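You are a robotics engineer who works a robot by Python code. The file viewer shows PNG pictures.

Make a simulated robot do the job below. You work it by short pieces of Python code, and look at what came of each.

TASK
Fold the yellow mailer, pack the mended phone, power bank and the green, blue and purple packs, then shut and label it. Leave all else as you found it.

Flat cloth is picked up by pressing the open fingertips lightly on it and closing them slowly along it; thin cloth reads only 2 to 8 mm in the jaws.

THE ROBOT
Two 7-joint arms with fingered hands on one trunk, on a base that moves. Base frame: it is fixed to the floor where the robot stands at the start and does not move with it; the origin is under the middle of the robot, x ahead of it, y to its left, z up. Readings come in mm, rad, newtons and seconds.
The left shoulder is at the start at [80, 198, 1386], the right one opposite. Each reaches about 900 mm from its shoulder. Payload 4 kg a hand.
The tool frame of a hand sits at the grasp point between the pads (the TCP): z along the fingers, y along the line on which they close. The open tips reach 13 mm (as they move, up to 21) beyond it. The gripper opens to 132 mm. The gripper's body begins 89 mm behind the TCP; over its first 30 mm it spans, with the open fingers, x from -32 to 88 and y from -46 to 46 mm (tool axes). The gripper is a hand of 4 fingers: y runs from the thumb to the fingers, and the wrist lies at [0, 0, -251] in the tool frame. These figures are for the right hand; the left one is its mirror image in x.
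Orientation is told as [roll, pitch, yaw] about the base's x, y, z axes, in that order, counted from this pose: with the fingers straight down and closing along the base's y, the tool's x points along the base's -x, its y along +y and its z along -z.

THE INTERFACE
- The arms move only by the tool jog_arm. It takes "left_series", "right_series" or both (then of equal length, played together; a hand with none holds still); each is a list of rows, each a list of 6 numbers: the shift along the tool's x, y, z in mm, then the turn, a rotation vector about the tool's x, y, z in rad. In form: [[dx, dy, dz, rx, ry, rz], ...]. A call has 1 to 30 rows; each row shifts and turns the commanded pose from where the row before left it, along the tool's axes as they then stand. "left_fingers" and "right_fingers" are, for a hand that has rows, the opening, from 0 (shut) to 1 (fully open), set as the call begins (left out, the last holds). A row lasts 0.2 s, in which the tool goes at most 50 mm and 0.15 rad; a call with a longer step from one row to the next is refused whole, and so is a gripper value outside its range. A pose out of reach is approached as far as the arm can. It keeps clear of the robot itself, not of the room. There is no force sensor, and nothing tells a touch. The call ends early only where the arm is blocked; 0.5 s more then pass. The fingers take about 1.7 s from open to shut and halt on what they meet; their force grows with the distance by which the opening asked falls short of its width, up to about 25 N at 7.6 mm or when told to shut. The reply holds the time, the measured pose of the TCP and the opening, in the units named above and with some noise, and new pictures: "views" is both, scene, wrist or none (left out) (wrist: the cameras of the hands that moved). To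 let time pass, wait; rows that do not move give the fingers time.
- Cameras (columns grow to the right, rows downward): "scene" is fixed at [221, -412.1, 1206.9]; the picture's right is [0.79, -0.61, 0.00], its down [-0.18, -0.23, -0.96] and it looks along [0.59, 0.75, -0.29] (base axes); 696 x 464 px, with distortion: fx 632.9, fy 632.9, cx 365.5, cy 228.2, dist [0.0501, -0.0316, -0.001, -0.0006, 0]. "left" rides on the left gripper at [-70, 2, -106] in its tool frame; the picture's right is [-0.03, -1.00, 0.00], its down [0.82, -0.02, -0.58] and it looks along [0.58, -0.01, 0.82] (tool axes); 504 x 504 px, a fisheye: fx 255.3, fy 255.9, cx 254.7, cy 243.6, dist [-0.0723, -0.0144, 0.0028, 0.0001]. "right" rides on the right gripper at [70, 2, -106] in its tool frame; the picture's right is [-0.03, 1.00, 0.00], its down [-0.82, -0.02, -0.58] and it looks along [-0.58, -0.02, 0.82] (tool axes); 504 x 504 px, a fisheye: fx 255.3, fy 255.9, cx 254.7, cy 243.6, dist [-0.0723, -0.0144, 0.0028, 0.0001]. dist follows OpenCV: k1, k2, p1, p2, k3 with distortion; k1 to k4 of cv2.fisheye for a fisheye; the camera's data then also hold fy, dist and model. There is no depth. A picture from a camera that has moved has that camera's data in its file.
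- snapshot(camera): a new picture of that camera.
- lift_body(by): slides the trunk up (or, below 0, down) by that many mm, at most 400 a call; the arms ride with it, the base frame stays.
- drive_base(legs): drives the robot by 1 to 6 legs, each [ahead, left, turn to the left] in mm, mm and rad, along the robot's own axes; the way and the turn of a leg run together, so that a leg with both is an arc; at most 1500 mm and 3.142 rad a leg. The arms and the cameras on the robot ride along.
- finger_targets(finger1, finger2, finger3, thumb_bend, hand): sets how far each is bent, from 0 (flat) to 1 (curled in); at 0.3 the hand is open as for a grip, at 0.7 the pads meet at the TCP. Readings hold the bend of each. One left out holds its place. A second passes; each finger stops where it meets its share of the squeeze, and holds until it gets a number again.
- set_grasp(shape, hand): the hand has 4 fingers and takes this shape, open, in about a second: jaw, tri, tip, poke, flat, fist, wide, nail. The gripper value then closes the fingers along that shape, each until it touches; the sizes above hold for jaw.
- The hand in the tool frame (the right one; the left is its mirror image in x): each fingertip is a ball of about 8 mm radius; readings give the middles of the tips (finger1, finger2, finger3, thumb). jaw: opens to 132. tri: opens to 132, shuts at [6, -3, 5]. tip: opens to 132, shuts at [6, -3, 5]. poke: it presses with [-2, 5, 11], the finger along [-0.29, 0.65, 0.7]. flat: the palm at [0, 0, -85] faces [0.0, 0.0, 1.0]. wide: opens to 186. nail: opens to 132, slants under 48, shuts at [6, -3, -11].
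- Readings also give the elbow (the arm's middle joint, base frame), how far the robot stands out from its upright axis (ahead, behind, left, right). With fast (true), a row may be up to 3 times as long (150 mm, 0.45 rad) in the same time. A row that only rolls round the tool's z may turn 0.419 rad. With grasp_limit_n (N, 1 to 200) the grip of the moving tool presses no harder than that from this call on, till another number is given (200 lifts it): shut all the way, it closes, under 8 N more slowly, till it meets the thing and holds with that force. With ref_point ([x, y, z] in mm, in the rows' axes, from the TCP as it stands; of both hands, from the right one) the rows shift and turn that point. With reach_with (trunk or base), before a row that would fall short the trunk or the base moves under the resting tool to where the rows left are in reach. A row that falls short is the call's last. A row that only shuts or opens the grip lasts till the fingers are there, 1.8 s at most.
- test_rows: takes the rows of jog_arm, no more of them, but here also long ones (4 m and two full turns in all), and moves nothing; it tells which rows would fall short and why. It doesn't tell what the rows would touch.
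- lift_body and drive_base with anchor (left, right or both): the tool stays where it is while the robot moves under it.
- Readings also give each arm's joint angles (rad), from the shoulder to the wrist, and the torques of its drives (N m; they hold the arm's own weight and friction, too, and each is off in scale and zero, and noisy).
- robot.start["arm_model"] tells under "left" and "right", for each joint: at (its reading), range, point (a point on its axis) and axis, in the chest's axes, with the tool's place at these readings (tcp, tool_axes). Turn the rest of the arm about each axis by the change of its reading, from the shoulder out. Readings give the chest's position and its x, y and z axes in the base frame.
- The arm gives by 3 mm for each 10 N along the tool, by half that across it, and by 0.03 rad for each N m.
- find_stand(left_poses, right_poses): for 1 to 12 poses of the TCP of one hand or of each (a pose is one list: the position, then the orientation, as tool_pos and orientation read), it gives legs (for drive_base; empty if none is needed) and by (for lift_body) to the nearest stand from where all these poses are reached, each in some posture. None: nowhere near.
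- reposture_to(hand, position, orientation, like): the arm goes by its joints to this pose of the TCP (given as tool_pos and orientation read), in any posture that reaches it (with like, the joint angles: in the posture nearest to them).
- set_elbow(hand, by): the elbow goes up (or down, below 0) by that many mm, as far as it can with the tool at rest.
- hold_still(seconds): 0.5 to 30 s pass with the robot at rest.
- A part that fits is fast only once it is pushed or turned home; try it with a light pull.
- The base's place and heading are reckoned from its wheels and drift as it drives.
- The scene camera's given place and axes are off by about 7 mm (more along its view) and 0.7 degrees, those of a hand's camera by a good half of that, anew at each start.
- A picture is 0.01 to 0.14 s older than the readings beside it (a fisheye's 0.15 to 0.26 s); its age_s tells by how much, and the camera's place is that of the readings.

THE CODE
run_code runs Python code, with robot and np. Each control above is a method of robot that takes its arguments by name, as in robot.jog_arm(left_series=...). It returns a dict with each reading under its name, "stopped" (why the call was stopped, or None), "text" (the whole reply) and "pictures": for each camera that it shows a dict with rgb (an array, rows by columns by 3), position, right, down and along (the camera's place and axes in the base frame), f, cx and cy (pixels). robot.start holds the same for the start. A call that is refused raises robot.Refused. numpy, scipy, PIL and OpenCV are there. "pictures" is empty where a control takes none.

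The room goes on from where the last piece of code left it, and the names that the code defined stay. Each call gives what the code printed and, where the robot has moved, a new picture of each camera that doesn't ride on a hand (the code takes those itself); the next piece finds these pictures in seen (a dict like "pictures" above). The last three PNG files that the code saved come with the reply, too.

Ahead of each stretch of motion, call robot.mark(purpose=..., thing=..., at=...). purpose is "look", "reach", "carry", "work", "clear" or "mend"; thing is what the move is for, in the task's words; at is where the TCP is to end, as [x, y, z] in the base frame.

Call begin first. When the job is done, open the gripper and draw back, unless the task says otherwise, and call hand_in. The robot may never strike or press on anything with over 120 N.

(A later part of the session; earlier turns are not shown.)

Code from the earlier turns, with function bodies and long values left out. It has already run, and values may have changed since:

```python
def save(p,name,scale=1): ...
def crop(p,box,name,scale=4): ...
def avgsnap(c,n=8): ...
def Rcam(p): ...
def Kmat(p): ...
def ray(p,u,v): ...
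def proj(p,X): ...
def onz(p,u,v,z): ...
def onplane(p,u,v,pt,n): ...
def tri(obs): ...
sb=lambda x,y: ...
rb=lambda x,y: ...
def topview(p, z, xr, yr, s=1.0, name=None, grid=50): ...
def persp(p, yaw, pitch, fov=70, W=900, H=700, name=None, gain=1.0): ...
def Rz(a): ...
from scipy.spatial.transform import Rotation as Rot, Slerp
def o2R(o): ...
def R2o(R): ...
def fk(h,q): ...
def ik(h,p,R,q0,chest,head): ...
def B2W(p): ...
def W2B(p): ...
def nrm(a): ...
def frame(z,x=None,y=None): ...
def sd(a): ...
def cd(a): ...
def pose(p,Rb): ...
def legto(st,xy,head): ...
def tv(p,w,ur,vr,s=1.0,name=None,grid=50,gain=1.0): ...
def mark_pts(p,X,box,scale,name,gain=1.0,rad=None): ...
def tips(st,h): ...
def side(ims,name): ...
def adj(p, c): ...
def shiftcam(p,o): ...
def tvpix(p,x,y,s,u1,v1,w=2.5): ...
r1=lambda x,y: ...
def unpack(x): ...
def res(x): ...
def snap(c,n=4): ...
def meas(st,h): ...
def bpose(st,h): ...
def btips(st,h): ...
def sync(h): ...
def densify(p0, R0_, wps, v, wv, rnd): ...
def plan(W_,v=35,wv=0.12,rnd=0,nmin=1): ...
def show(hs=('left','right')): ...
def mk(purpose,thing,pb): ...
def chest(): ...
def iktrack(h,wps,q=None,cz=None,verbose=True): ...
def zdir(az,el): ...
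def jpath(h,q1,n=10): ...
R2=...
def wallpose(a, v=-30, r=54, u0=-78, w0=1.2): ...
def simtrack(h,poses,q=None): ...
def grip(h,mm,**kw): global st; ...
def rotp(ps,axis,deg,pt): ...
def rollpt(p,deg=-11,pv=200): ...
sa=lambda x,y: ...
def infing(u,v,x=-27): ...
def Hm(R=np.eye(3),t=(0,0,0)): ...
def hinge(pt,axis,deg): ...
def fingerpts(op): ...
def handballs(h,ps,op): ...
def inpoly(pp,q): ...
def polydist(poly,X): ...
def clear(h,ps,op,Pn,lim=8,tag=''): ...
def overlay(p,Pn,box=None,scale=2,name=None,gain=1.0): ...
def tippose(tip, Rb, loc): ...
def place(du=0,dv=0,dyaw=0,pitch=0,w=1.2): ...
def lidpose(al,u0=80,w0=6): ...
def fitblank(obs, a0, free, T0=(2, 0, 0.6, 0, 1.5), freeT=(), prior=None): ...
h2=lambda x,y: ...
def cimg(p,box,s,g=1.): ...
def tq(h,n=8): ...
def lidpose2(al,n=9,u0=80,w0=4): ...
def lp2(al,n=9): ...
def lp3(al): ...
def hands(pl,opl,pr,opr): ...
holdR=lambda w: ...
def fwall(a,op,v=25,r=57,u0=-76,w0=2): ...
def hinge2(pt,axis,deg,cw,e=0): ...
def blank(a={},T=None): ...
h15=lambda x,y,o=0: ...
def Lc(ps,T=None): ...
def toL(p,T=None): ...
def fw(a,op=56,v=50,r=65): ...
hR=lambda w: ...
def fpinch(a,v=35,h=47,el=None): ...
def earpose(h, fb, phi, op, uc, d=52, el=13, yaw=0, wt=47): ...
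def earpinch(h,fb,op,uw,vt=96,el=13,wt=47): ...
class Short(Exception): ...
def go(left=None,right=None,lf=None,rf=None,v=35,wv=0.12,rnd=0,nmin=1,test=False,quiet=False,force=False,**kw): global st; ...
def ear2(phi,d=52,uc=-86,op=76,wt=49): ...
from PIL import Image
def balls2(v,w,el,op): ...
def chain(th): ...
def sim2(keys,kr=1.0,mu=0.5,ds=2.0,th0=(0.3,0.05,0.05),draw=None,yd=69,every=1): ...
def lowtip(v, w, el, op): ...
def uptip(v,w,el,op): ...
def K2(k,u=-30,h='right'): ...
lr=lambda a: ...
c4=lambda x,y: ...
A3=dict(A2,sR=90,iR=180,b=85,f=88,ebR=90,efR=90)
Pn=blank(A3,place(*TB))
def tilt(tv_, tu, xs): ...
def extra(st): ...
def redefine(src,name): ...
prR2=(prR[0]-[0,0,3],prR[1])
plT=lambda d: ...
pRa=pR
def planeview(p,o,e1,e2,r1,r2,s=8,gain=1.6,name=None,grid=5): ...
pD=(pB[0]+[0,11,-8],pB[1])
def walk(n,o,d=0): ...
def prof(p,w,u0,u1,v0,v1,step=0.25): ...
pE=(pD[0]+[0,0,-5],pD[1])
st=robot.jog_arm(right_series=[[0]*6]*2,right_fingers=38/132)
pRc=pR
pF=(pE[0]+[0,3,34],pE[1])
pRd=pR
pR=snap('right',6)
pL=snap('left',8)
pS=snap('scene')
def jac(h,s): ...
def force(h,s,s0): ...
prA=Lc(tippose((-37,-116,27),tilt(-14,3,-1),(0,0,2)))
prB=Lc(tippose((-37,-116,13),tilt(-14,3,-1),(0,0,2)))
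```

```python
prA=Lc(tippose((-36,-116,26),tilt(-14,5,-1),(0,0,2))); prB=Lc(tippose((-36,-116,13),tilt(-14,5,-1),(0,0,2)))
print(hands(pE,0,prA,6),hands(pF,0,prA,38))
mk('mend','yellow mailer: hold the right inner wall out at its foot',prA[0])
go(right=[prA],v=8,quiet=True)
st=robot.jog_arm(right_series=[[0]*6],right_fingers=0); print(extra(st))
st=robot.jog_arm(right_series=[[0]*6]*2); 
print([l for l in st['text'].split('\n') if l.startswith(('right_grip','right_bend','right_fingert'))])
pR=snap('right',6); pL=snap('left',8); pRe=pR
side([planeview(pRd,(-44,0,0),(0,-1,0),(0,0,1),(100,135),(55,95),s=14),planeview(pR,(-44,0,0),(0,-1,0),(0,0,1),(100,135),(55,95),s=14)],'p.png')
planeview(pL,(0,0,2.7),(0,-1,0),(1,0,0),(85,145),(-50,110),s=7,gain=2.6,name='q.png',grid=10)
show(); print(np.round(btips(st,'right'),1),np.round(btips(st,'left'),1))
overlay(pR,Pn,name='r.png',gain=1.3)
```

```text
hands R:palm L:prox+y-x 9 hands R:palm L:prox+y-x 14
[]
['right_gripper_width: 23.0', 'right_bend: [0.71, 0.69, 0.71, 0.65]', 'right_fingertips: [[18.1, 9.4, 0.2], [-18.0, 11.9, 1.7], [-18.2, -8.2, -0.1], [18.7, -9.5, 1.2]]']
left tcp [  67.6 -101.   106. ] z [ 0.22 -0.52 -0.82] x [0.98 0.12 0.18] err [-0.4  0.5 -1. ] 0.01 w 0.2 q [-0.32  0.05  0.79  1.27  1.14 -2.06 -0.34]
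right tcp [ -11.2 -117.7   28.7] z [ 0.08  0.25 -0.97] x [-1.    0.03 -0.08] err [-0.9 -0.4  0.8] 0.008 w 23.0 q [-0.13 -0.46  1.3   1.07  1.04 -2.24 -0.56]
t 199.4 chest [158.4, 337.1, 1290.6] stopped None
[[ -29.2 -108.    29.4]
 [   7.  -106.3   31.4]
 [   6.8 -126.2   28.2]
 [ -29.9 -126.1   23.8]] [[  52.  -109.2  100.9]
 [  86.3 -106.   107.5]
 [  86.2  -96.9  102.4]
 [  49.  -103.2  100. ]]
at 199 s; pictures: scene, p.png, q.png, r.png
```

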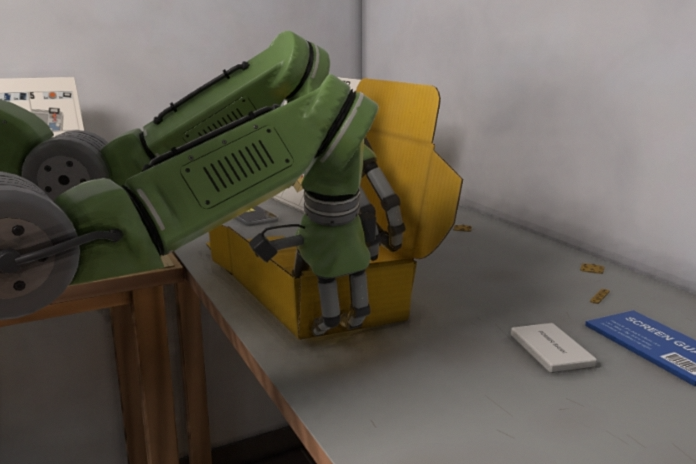

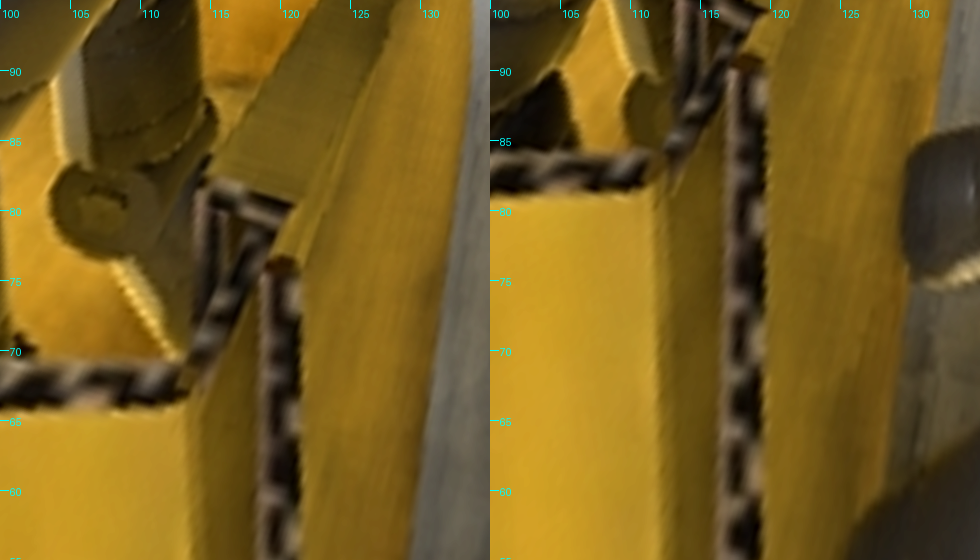

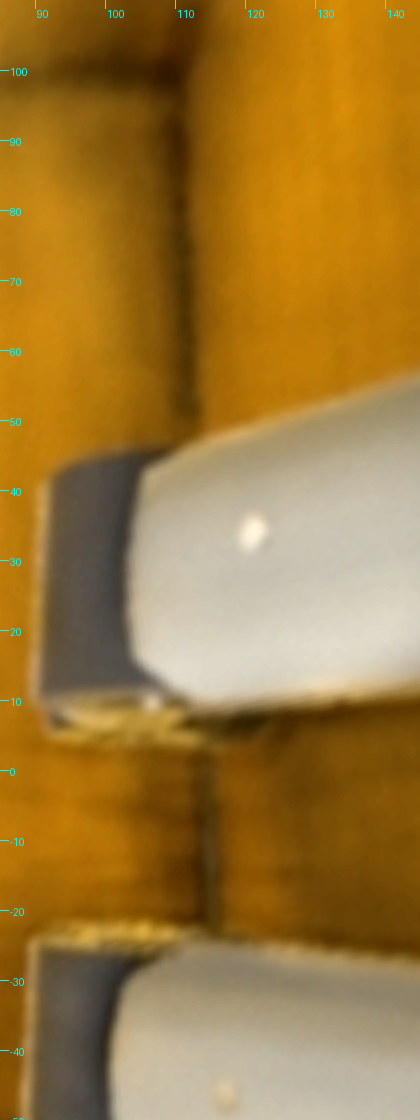

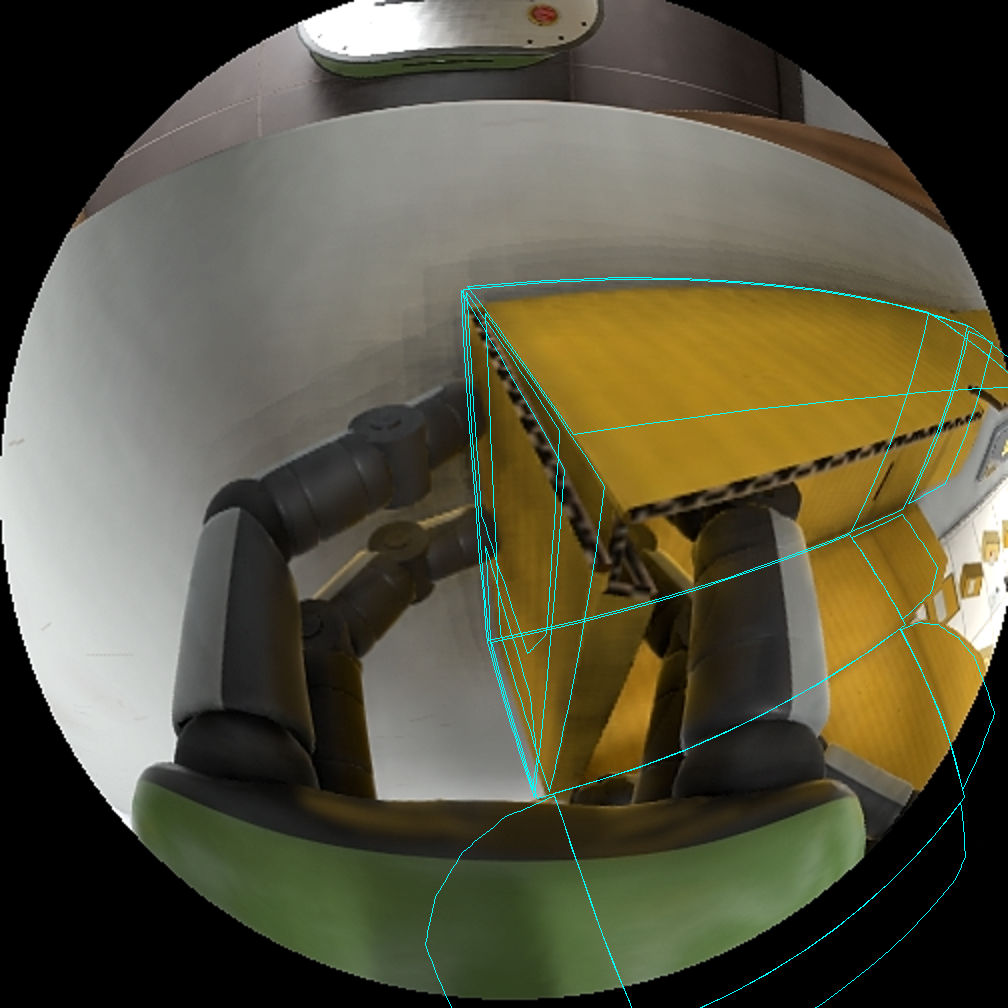

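```python
pR=snap('right',16)
crop({'rgb':np.clip(pR['rgb']*2.2,0,255).astype(np.uint8)},(280,235,350,315),'c.png',scale=13)
pL=snap('left',16)
crop({'rgb':np.clip(pL['rgb']*3.0,0,255).astype(np.uint8)},(290,30,370,210),'d.png',scale=6)
# ear outline from earlier pictures
for nm in ('Ra','R2'):
    p=globals()[nm]; Image.fromarray(np.clip(p['rgb']*1.3,0,255).astype(np.uint8)).resize((756,756),Image.BICUBIC).save(nm+'.png')
side([Image.open('Ra.png'),Image.open('R2.png')],'e.png')
```

```text
at 199 s; pictures: Ra.png, R2.png, e.png
```

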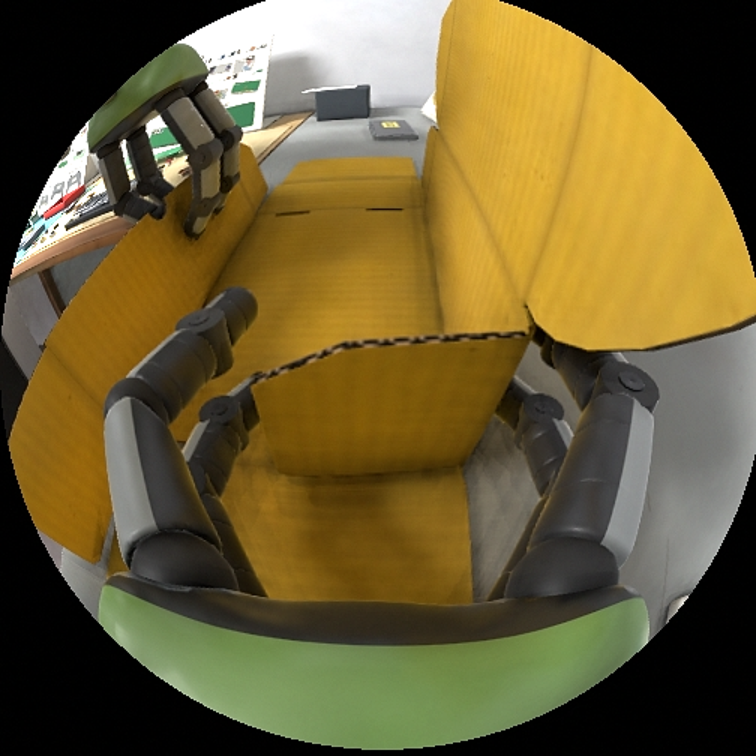

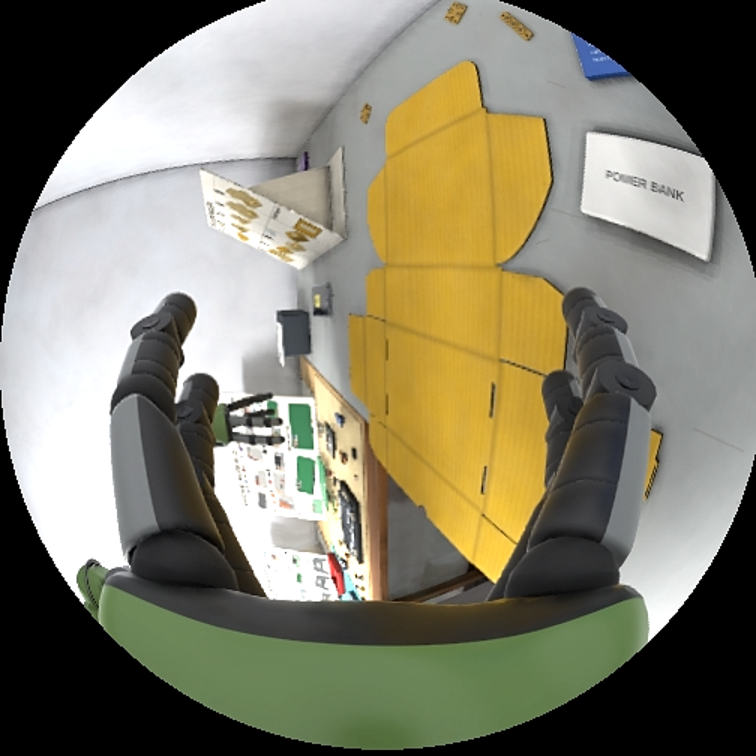

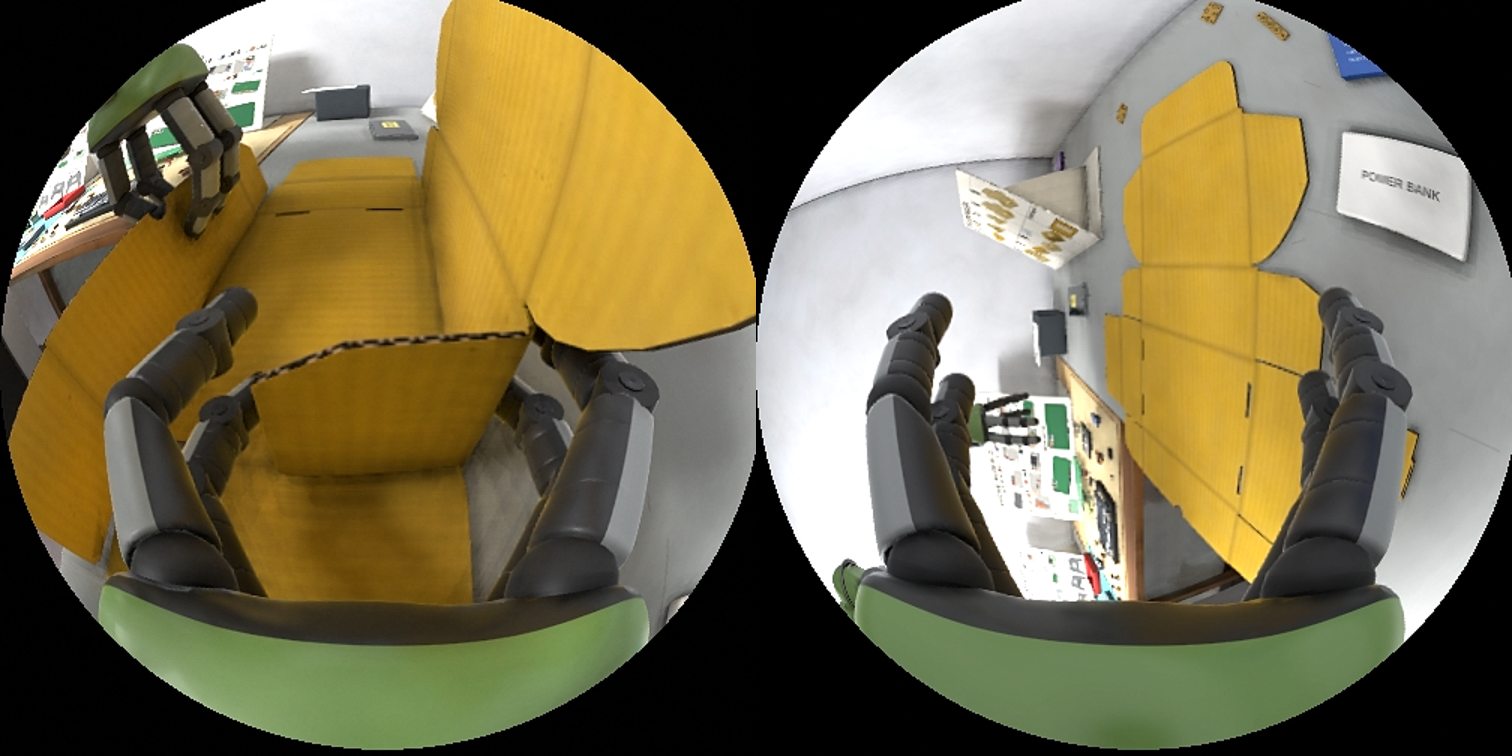

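View /tmp/c.png

```text
The path /tmp/c.png does not exist. Please provide a valid path.
```

```python
crop({'rgb':np.clip(pR['rgb']*2.2,0,255).astype(np.uint8)},(280,235,350,315),'c2.png',scale=13)
crop({'rgb':np.clip(pL['rgb']*3.0,0,255).astype(np.uint8)},(290,30,370,210),'d2.png',scale=6)
tv(R2,2.5,(-40,130),(-215,-95),s=5,name='t.png',grid=10,gain=1.2)
```

```text
at 199 s; pictures: c2.png, d2.png, t.png
```

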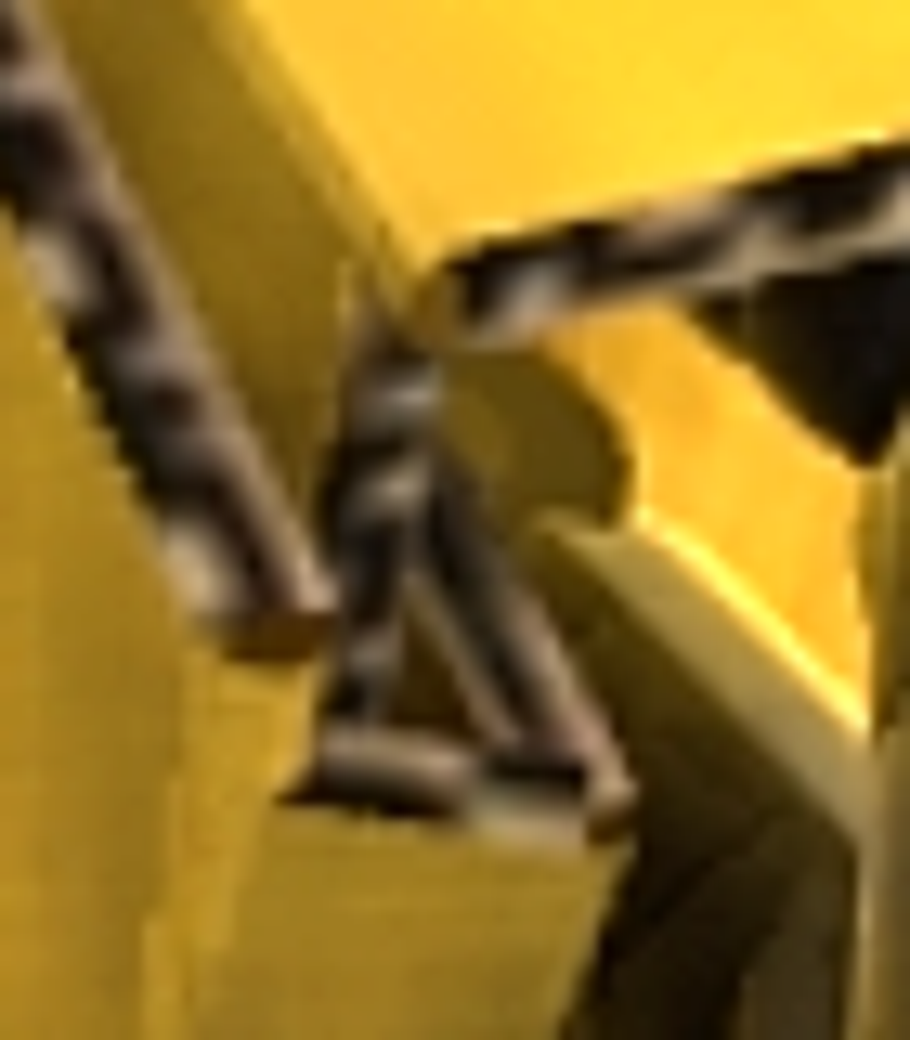

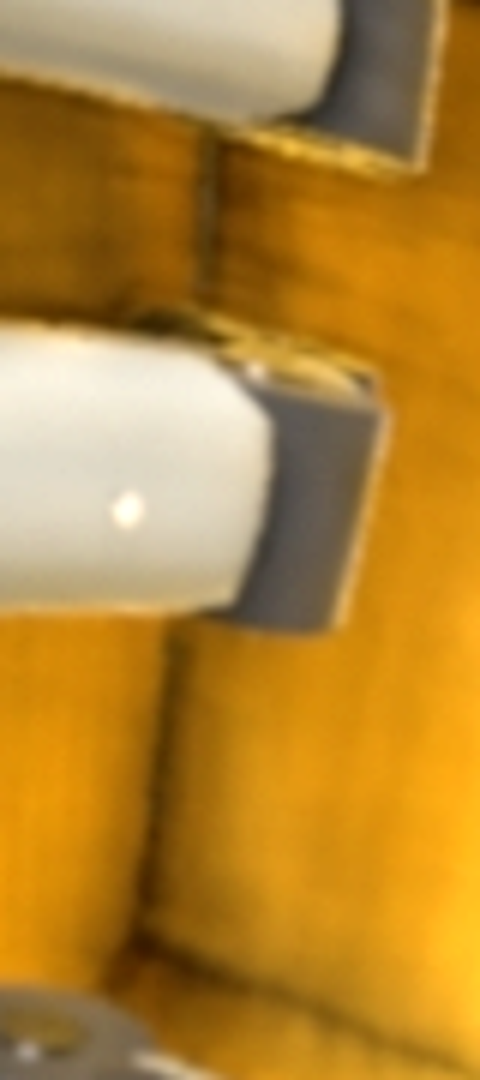

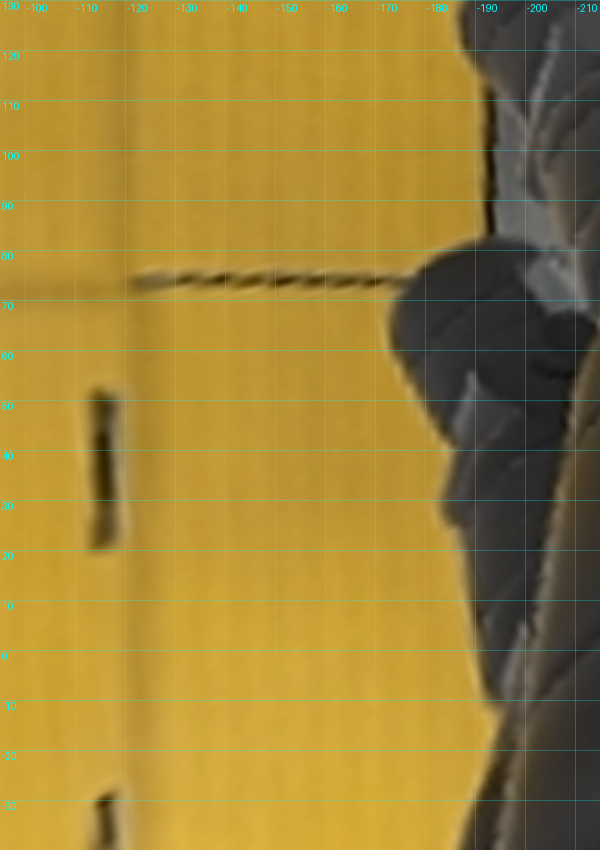

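```python
side([planeview(pRa,(-44,0,0),(0,-1,0),(0,0,1),(108,128),(68,88),s=20,gain=2),planeview(pRc,(-44,0,0),(0,-1,0),(0,0,1),(106,126),(68,88),s=20,gain=2),planeview(pR,(-48,0,0),(0,-1,0),(0,0,1),(108,128),(80,100),s=20,gain=2)],'p.png')
planeview(pR,(-52,0,0),(0,-1,0),(0,0,1),(100,140),(0,105),s=9,name='q.png')
```

```text
at 199 s; pictures: p.png, q.png
```

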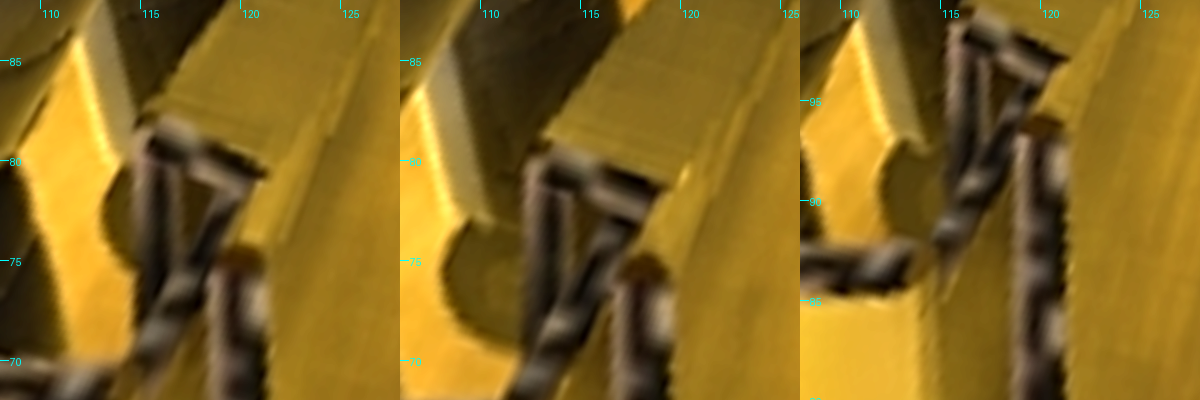

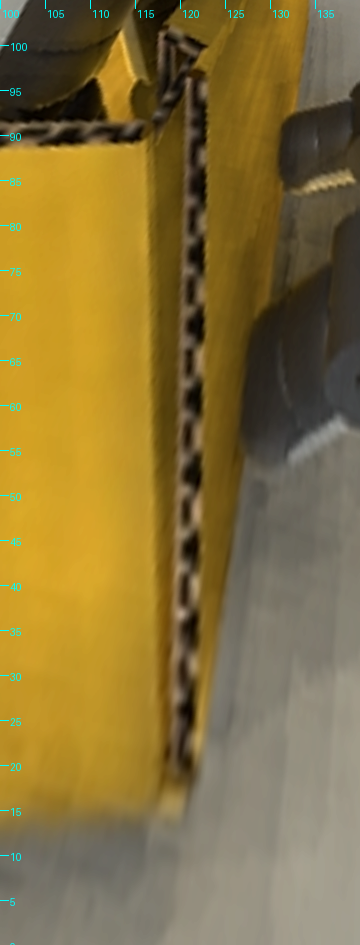

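```python
def endview(p,u=-46):
    return planeview(p,(u,0,0),(0,-1,0),(0,0,1),(106,128),(66,88),s=18,gain=2)
mk('mend','yellow mailer: press the top of the right inner wall down',pE[0])
pG=(pE[0]+[-2,-3,27],pE[1])
go(right=[prB],left=[pG],v=5)
stfree=st
pR=snap('right',6); e0=endview(pR); pL=snap('left',4)
print(np.round(btips(st,'right'),1),np.round(btips(st,'left'),1))
side([e0,planeview(pR,(-50,0,0),(0,-1,0),(0,0,1),(100,140),(-5,95),s=6)],'p.png'); overlay(pL,Pn,name='l.png',gain=1.3)
```

```text
left tcp [  64.8 -107.9   99.9] z [ 0.22 -0.52 -0.82] x [0.98 0.12 0.18] err [-1.2 -0.4 -0.1] 0.01 w 0.2 q [-0.33  0.05  0.78  1.27  1.12 -2.03 -0.35]
right tcp [ -10.3 -116.6   19.4] z [ 0.09  0.24 -0.96] x [-1.    0.03 -0.09] err [-0.   0.6  4.5] 0.01 w 22.6 q [-0.13 -0.45  1.26  1.09  1.01 -2.19 -0.59]
t 200.4 chest [158.2, 338.0, 1291.0] stopped None
[[ -28.5 -106.4   19.3]
 [   7.9 -105.2   22.3]
 [   7.8 -125.2   19.1]
 [ -28.9 -125.    14.2]] [[  49.2 -116.1   94.8]
 [  83.5 -112.9  101.4]
 [  83.4 -103.8   96.3]
 [  46.2 -110.    93.9]]
at 200 s; pictures: scene, p.png, l.png
```

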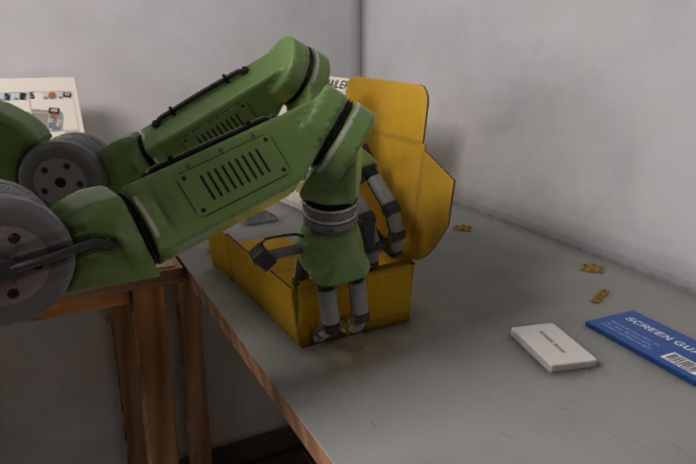

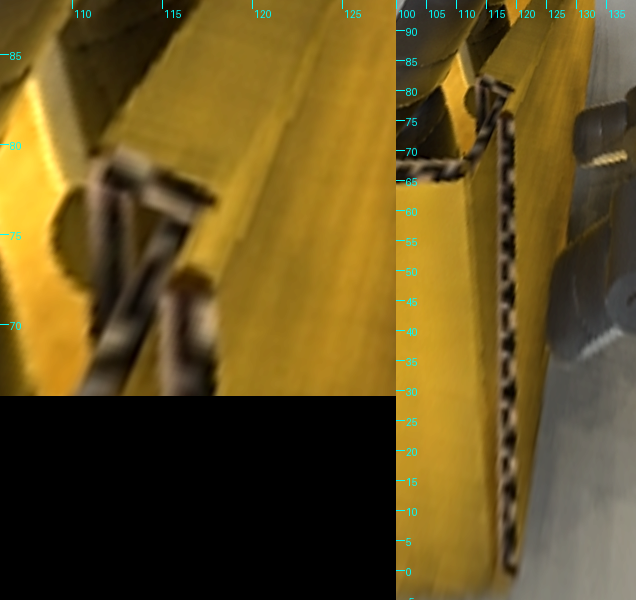

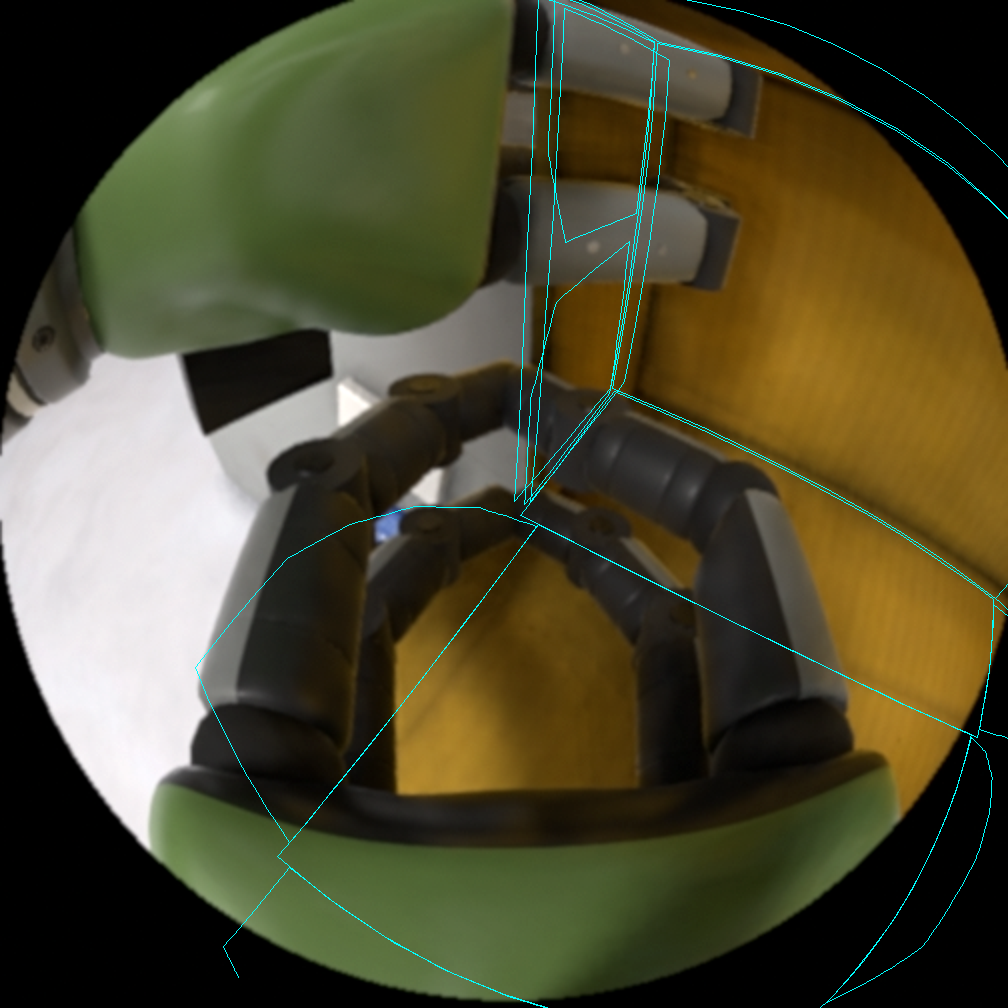

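```python
pH=(pG[0]+[0,2,-8],pG[1]); pI=(pG[0]+[0,3,-25],pG[1])
go(left=[pH,pI],v=5,rnd=2)
print('force',force('left',st,stfree)); pR=snap('right',5); e1=endview(pR); print(np.round(btips(st,'left'),1))
side([e0,e1],'p.png')
```

```text
left tcp [  66.  -103.7   90.1] z [ 0.22 -0.54 -0.81] x [0.98 0.12 0.18] err [-0.   0.8 15.1] 0.012 w 0.2 q [-0.32  0.04  0.75  1.27  1.12 -1.99 -0.4 ]
t 202.2 chest [152.8, 338.4, 1290.5] stopped None
force (array([ -4. ,   1.6, -22.9]), 23.3)
[[  50.3 -119.9   86.6]
 [  84.5 -108.7   92.2]
 [  84.3 -100.2   85.2]
 [  47.1 -109.    90.4]]
at 202 s; pictures: scene, p.png
```

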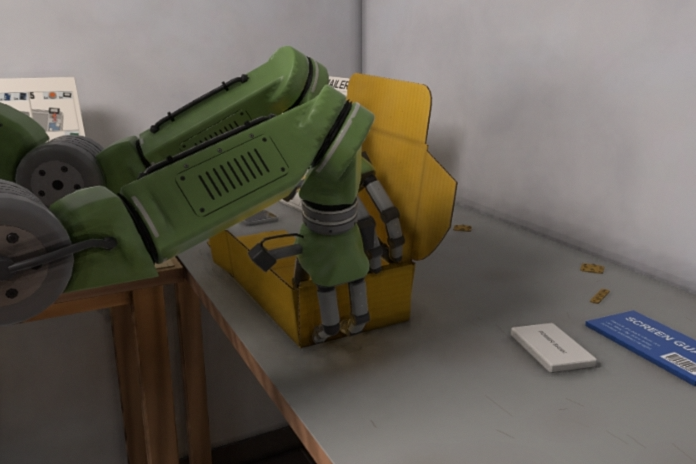

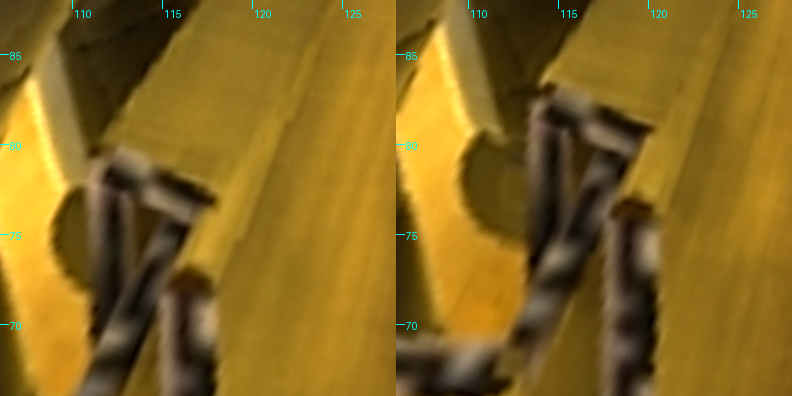

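```python
dt=np.array(st['left_joint torques'])-np.array(stfree['left_joint torques']); J=jac('left',st)
print(st['left_joint torques'],stfree['left_joint torques']); print(dt.round(2)); print(J[:3].round(3))
F=np.linalg.lstsq(J[:3].T,dt,rcond=None)[0]; print(F,(J[:3].T@F-dt).round(2))
print(np.linalg.lstsq(J.T,dt,rcond=None)[0].round(2))
print(st['chest axes'],stfree['chest axes'])
print(st['text'])
```

```text
[0.79, -0.41, -0.73, -2.86, -2.29, -2.54, -0.33] [1.21, 13.59, 12.14, 5.82, 0.22, 0.52, -0.06]
[ -0.42 -14.   -12.87  -8.68  -2.51  -3.06  -0.27]
[[ 0.27  0.33  0.17  0.09 -0.12  0.08  0.  ]
 [ 0.47 -0.11 -0.06 -0.03 -0.2  -0.16  0.  ]
 [ 0.    0.53  0.53  0.38  0.1   0.13 -0.  ]]
[ -4.01   1.62 -22.9 ] [ 0.08  0.28  0.05 -0.42  0.42 -0.42  0.27]
[ -5.34   0.89 -25.74  -0.35  -1.58   0.63]
[[0.9851, -0.1721, 0.0012], [0.1721, 0.9851, -0.0001], [-0.0011, 0.0003, 1.0]] [[0.9851, -0.1721, -0.001], [0.1721, 0.9851, 0.0003], [0.0009, -0.0005, 1.0]]
time: 202.2
left_tool_pos: [685.7, 170.4, 940.1]
left_orientation: [0.598, 0.18, 3.096]
left_gripper_width: 0.2
left_shape: jaw
left_bend: [0.68, 0.71, 0.71, 0.75]
left_fingertips: [[-17.9, 11.5, 8.2], [17.8, 5.3, 5.0], [17.4, -5.6, 6.0], [-19.1, 4.6, -1.5]]
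left_joint angles: [-0.316, 0.045, 0.752, 1.267, 1.119, -1.99, -0.398]
left_joint torques: [0.79, -0.41, -0.73, -2.86, -2.29, -2.54, -0.33]
left_elbow: [402.5, 447.5, 1031.5]
right_tool_pos: [608.1, 170.2, 869.3]
right_orientation: [0.25, -0.092, -0.197]
right_gripper_width: 21.7
right_shape: jaw
right_bend: [0.71, 0.7, 0.71, 0.65]
right_fingertips: [[18.4, 9.8, 0.9], [-18.0, 11.9, 1.7], [-18.2, -8.2, -0.1], [17.8, -10.2, 1.3]]
right_joint angles: [-0.127, -0.447, 1.253, 1.086, 1.009, -2.19, -0.599]
right_joint torques: [-1.96, 6.68, 8.0, 6.09, 0.7, 0.07, 0.06]
right_elbow: [273.6, 125.6, 1049.9]
left joints allow a turn about the tool's z of: [2.618, -3.665]
trunk travel left (down, up): [-703.0, 137.0]
robot x, y, heading: [154.6, 338.0, -0.17]
stands out: [580.0, 275.0, 284.0, 275.0]
chest position: [152.8, 338.4, 1290.5]
chest axes: [[0.9851, -0.1721, 0.0012], [0.1721, 0.9851, -0.0001], [-0.0011, 0.0003, 1.0]]
at 202 s; pictures: none, as the robot has not moved
```

```python
TB=[24.5,-0.5,-0.3,0,1.5]; Pn=blank(A3,place(*TB))
def palmpose(W2,U=6,tu=28,tv_=0,h='right'):
    if h=='right': return Lc(tippose((U,-115.5,W2),tilt(tv_,tu,-1),(0,0,2)))
    return Lc(tippose((U,115.5,W2),tilt(-tv_,tu,1),(0,0,2)))
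Lnow=bpose(st,'left')
midR=Lc(tippose((-18,-115.5,24),tilt(-9,16,-1),(0,0,2)))
for ps in (midR,palmpose(27,tv_=-4),palmpose(19,tv_=0),palmpose(16,tv_=0)):
    print(hands(Lnow,0,ps,20),end=' | '); clear('right',ps,10,{k:Pn[k] for k in ('f','sR','iR')},lim=12)
iktrack('right',[midR,palmpose(27),palmpose(0)])
go(right=[midR,palmpose(27,tv_=-4),palmpose(0)],v=10,wv=0.08,test=True);
```

```text
hands R:prox+y-x L:mid-y-x 15 |  right [   5. -116.   26.] sR:tip-y+x:-2 iR:tip+y-x:2 TABLE:tip-y+x:6
hands R:prox+y-x L:mid-y-x 3 |  right [  29. -116.   29.] sR:tip-y+x:-1 iR:tip+y-x:2 TABLE:tip-y+x:7
hands R:neck L:cam 6 |  right [  29. -116.   21.] f:cam:6 sR:tip-y+x:-1 iR:palm:2 TABLE:tip+y+x:-0
hands R:neck L:cam 7 |  right [  29. -116.   18.] f:cam:3 sR:palm:-2 iR:palm:-0 TABLE:tip+y+x:-3
right [   5. -116.   26.] [-0.21 -0.49  1.19  1.25  0.76 -2.01 -0.65] 0.0 0.0 elbow [-354. -214.  187.] wrist [ -63. -154.  265.]
right [  29. -116.   29.] [-0.33 -0.5   1.08  1.36  0.4  -1.79 -0.7 ] 0.0 0.0 elbow [-370. -212.  173.] wrist [ -89. -115.  251.]
right [  29. -116.    2.] [-0.33 -0.49  1.02  1.34  0.36 -1.7  -0.73] 0.0 0.0 elbow [-374. -214.  166.] wrist [ -89. -115.  224.]
10 rows every row is in reach
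at 202 s; pictures: scene
```

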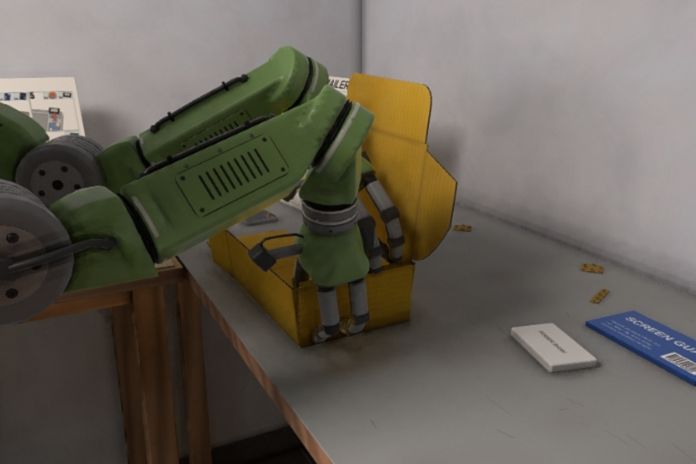

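```python
pp=lambda W2:palmpose(W2,U=1,tu=27,tv_=-5)
midR=Lc(tippose((-20,-115.5,23),tilt(-10,16,-1),(0,0,2)))
for ps in (midR,pp(25),pp(16)):
    print(hands(Lnow,0,ps,8),end=' | '); clear('right',ps,10,{k:Pn[k] for k in ('f','sR','iR')},lim=12)
mk('work','yellow mailer: press the right inner wall down with the palm',pp(18)[0])
st=robot.jog_arm(right_series=[[0]*6]*2,right_fingers=27/132); pR=snap('right',4); e2=endview(pR)
go(right=[midR,pp(26)],v=12,wv=0.09)
stR0=st
pR=snap('right',5); pS=snap('scene')
side([e0,e1,e2],'p.png'); overlay(pR,Pn,name='r.png',gain=1.3); crop(pS,(180,130,500,380),'c.png')
print(np.round(btips(st,'right'),1),np.round(btips(st,'left'),1),force('left',st,stfree))
```

```text
hands R:prox+y-x L:mid-y-x 17 |  right [   3. -116.   25.] sR:tip-y+x:-2 iR:tip+y-x:2 TABLE:tip-y+x:5
hands R:prox+y-x L:mid-y-x 7 |  right [  24. -116.   27.] sR:tip-y+x:-2 iR:tip+y-x:2 TABLE:tip-y+x:5
hands R:prox+y-x L:mid-y-x 11 |  right [  24. -116.   18.] f:cam:7 sR:tip-y+x:-2 iR:palm:-1 TABLE:tip-y+x:-4
right tcp [  22.  -115.8   29.3] z [ 0.45  0.08 -0.89] x [-0.89  0.05 -0.45] err [-2.   0.4  1.5] 0.011 w 26.2 q [-0.27 -0.54  1.09  1.41  0.52 -1.78 -0.72]
t 205.7 chest [152.8, 338.9, 1290.4] stopped None
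[[   6.8 -103.    21.8]
 [  38.8 -103.3   37.6]
 [  38.4 -126.2   35.6]
 [   5.5 -127.9   19.1]] [[  50.7 -118.8   85. ]
 [  84.7 -109.    91.7]
 [  84.6 -100.5   84.7]
 [  47.3 -109.3   89.9]] (array([ -3.4,  -0.5, -22.7]), 22.9)
at 206 s; pictures: scene, p.png, r.png, c.png
```

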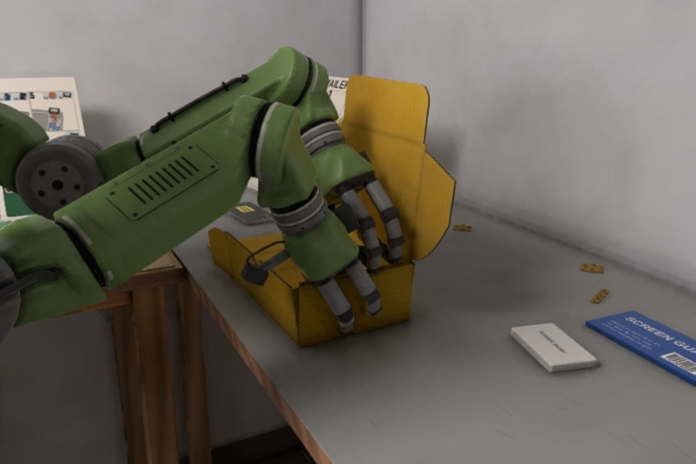

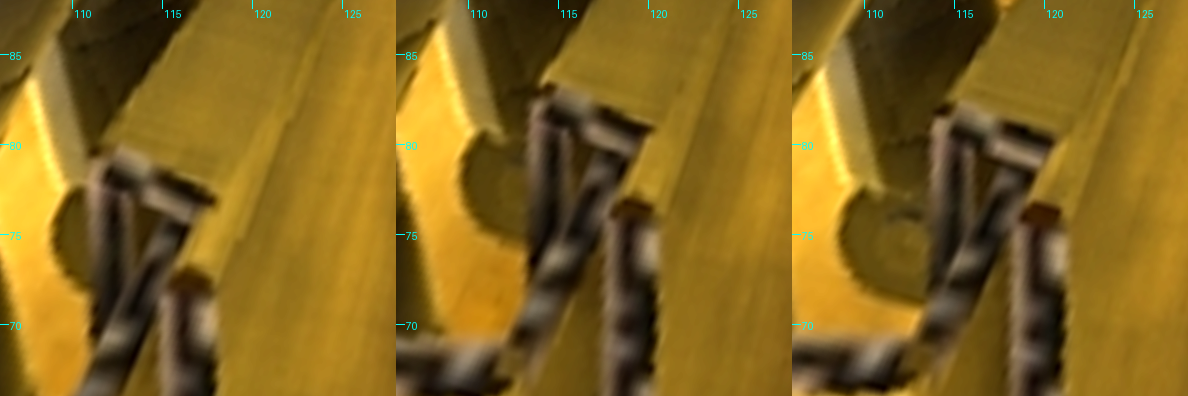

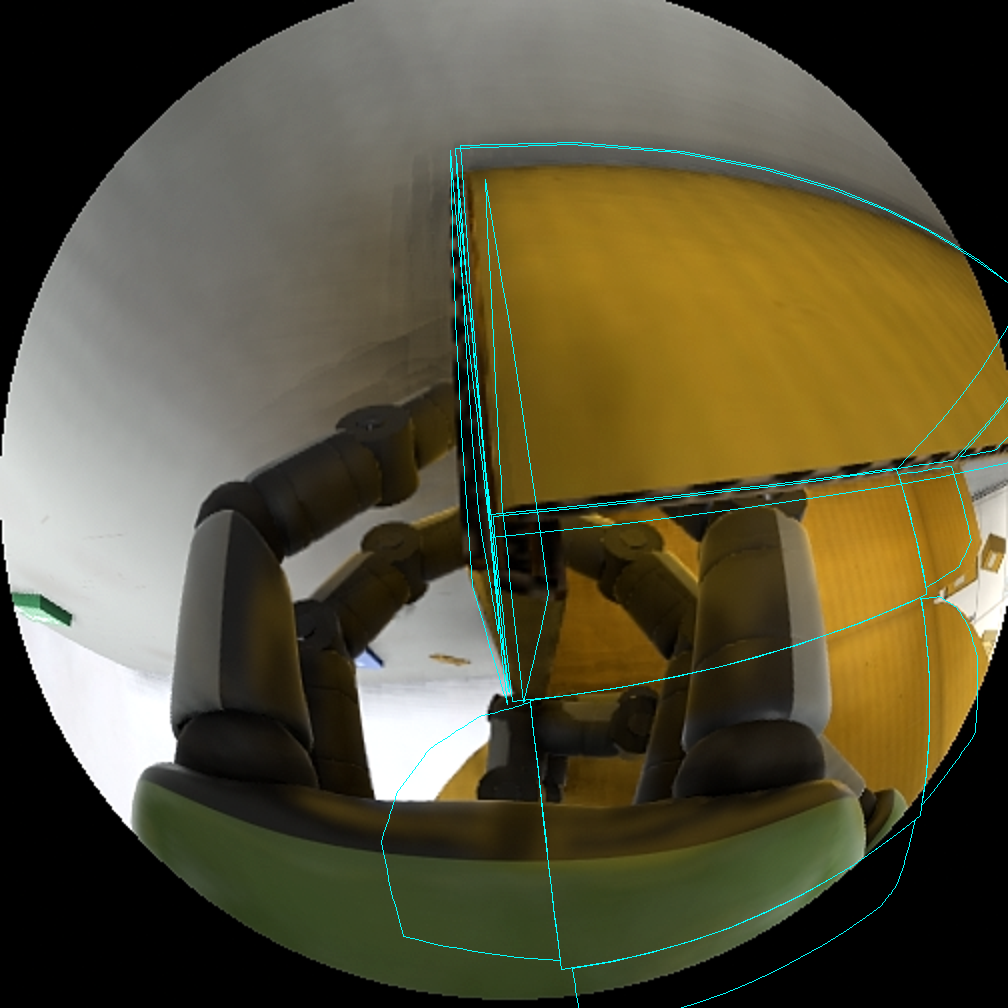

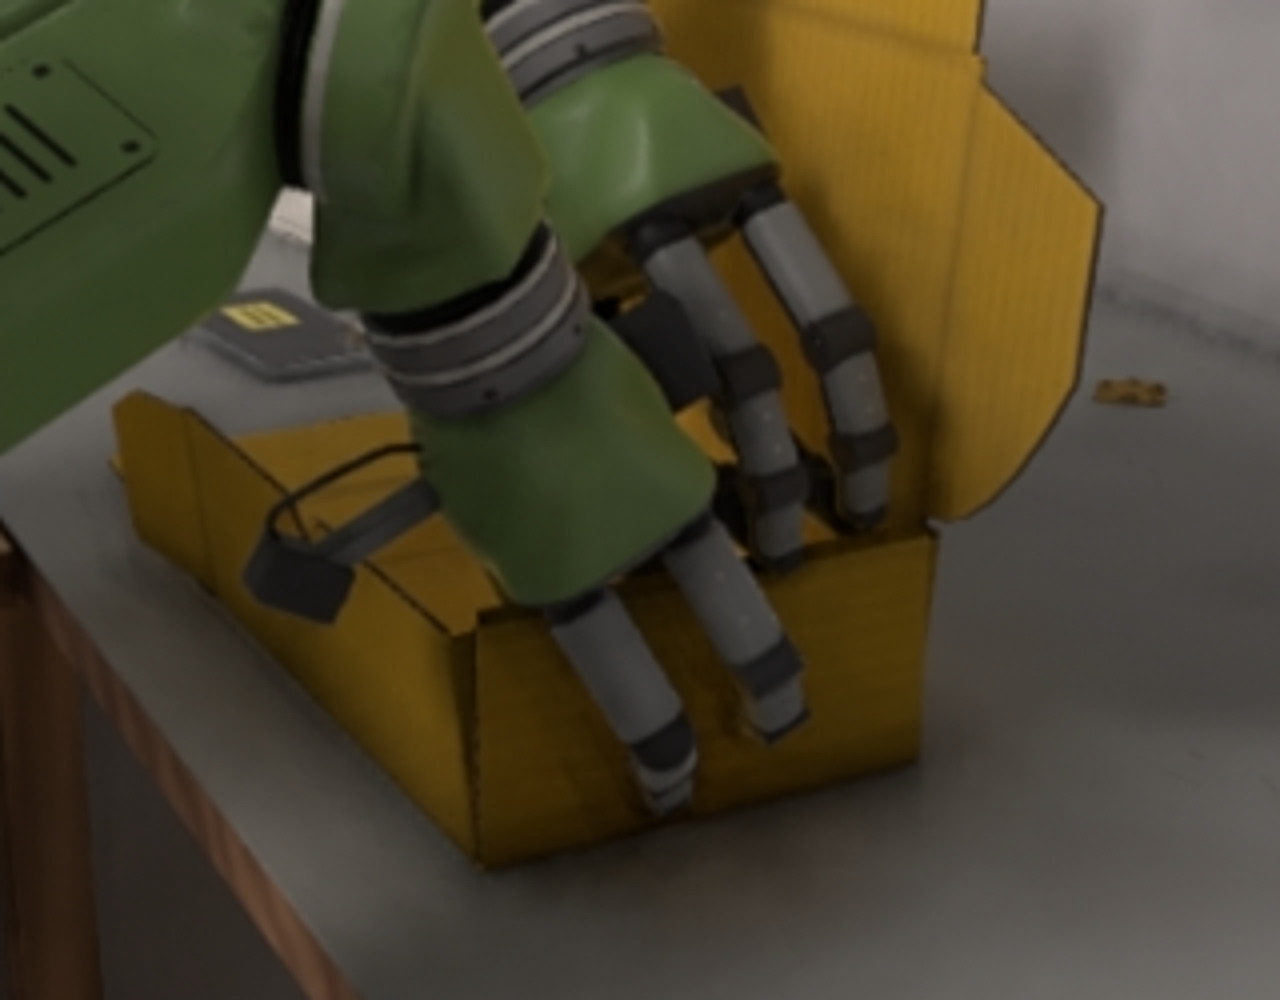

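```python
pp=lambda W2:palmpose(W2,U=12,tu=35,tv_=-4)
for ps in (pp(28),pp(20)):
    print(hands(Lnow,0,ps,8),end=' | '); clear('right',ps,10,{k:Pn[k] for k in ('f',)},lim=12)
go(right=[pp(27)],v=10,wv=0.08,quiet=True)
stR0=st
go(right=[pp(12)],rf=0,v=4)
print('R force',force('right',st,stR0),'L',force('left',st,stfree)); print(np.round(btips(st,'right'),1))
pR=snap('right',8); pS=snap('scene')
def endview2(p,u=-47): return planeview(p,(u,0,0),(0,-1,0),(0,0,1),(104,128),(66,90),s=18,gain=3.5)
endview2(pR).save('p.png'); overlay(pR,Pn,name='r.png',gain=1.6); crop(pS,(180,130,500,380),'c.png')
```

```text
hands R:prox+y-x L:mid-y-x 3 |  right [  35. -116.   30.] f:cam:5 TABLE:tip-y+x:6
hands R:prox+y-x L:mid-y-x 7 |  right [  35. -116.   22.] f:cam:-2 TABLE:tip-y+x:-2
right tcp [  35.1 -116.7   23. ] z [ 0.58  0.07 -0.81] x [-0.82  0.05 -0.58] err [ 0.4 -0.5  9.4] 0.014 w 15.6 q [-0.31 -0.57  0.99  1.49  0.34 -1.54 -0.79]
t 208.0 chest [153.1, 338.6, 1290.5] stopped None
R force (array([ -3.5,   5.3, -14.3]), 15.7) L (array([ -5.9,   0. , -21.6]), 22.4)
[[  21.  -105.6   13. ]
 [  50.6 -105.3   33.3]
 [  50.  -124.2   32.4]
 [  22.1 -124.1    9.4]]
at 208 s; pictures: scene, p.png, r.png, c.png
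```

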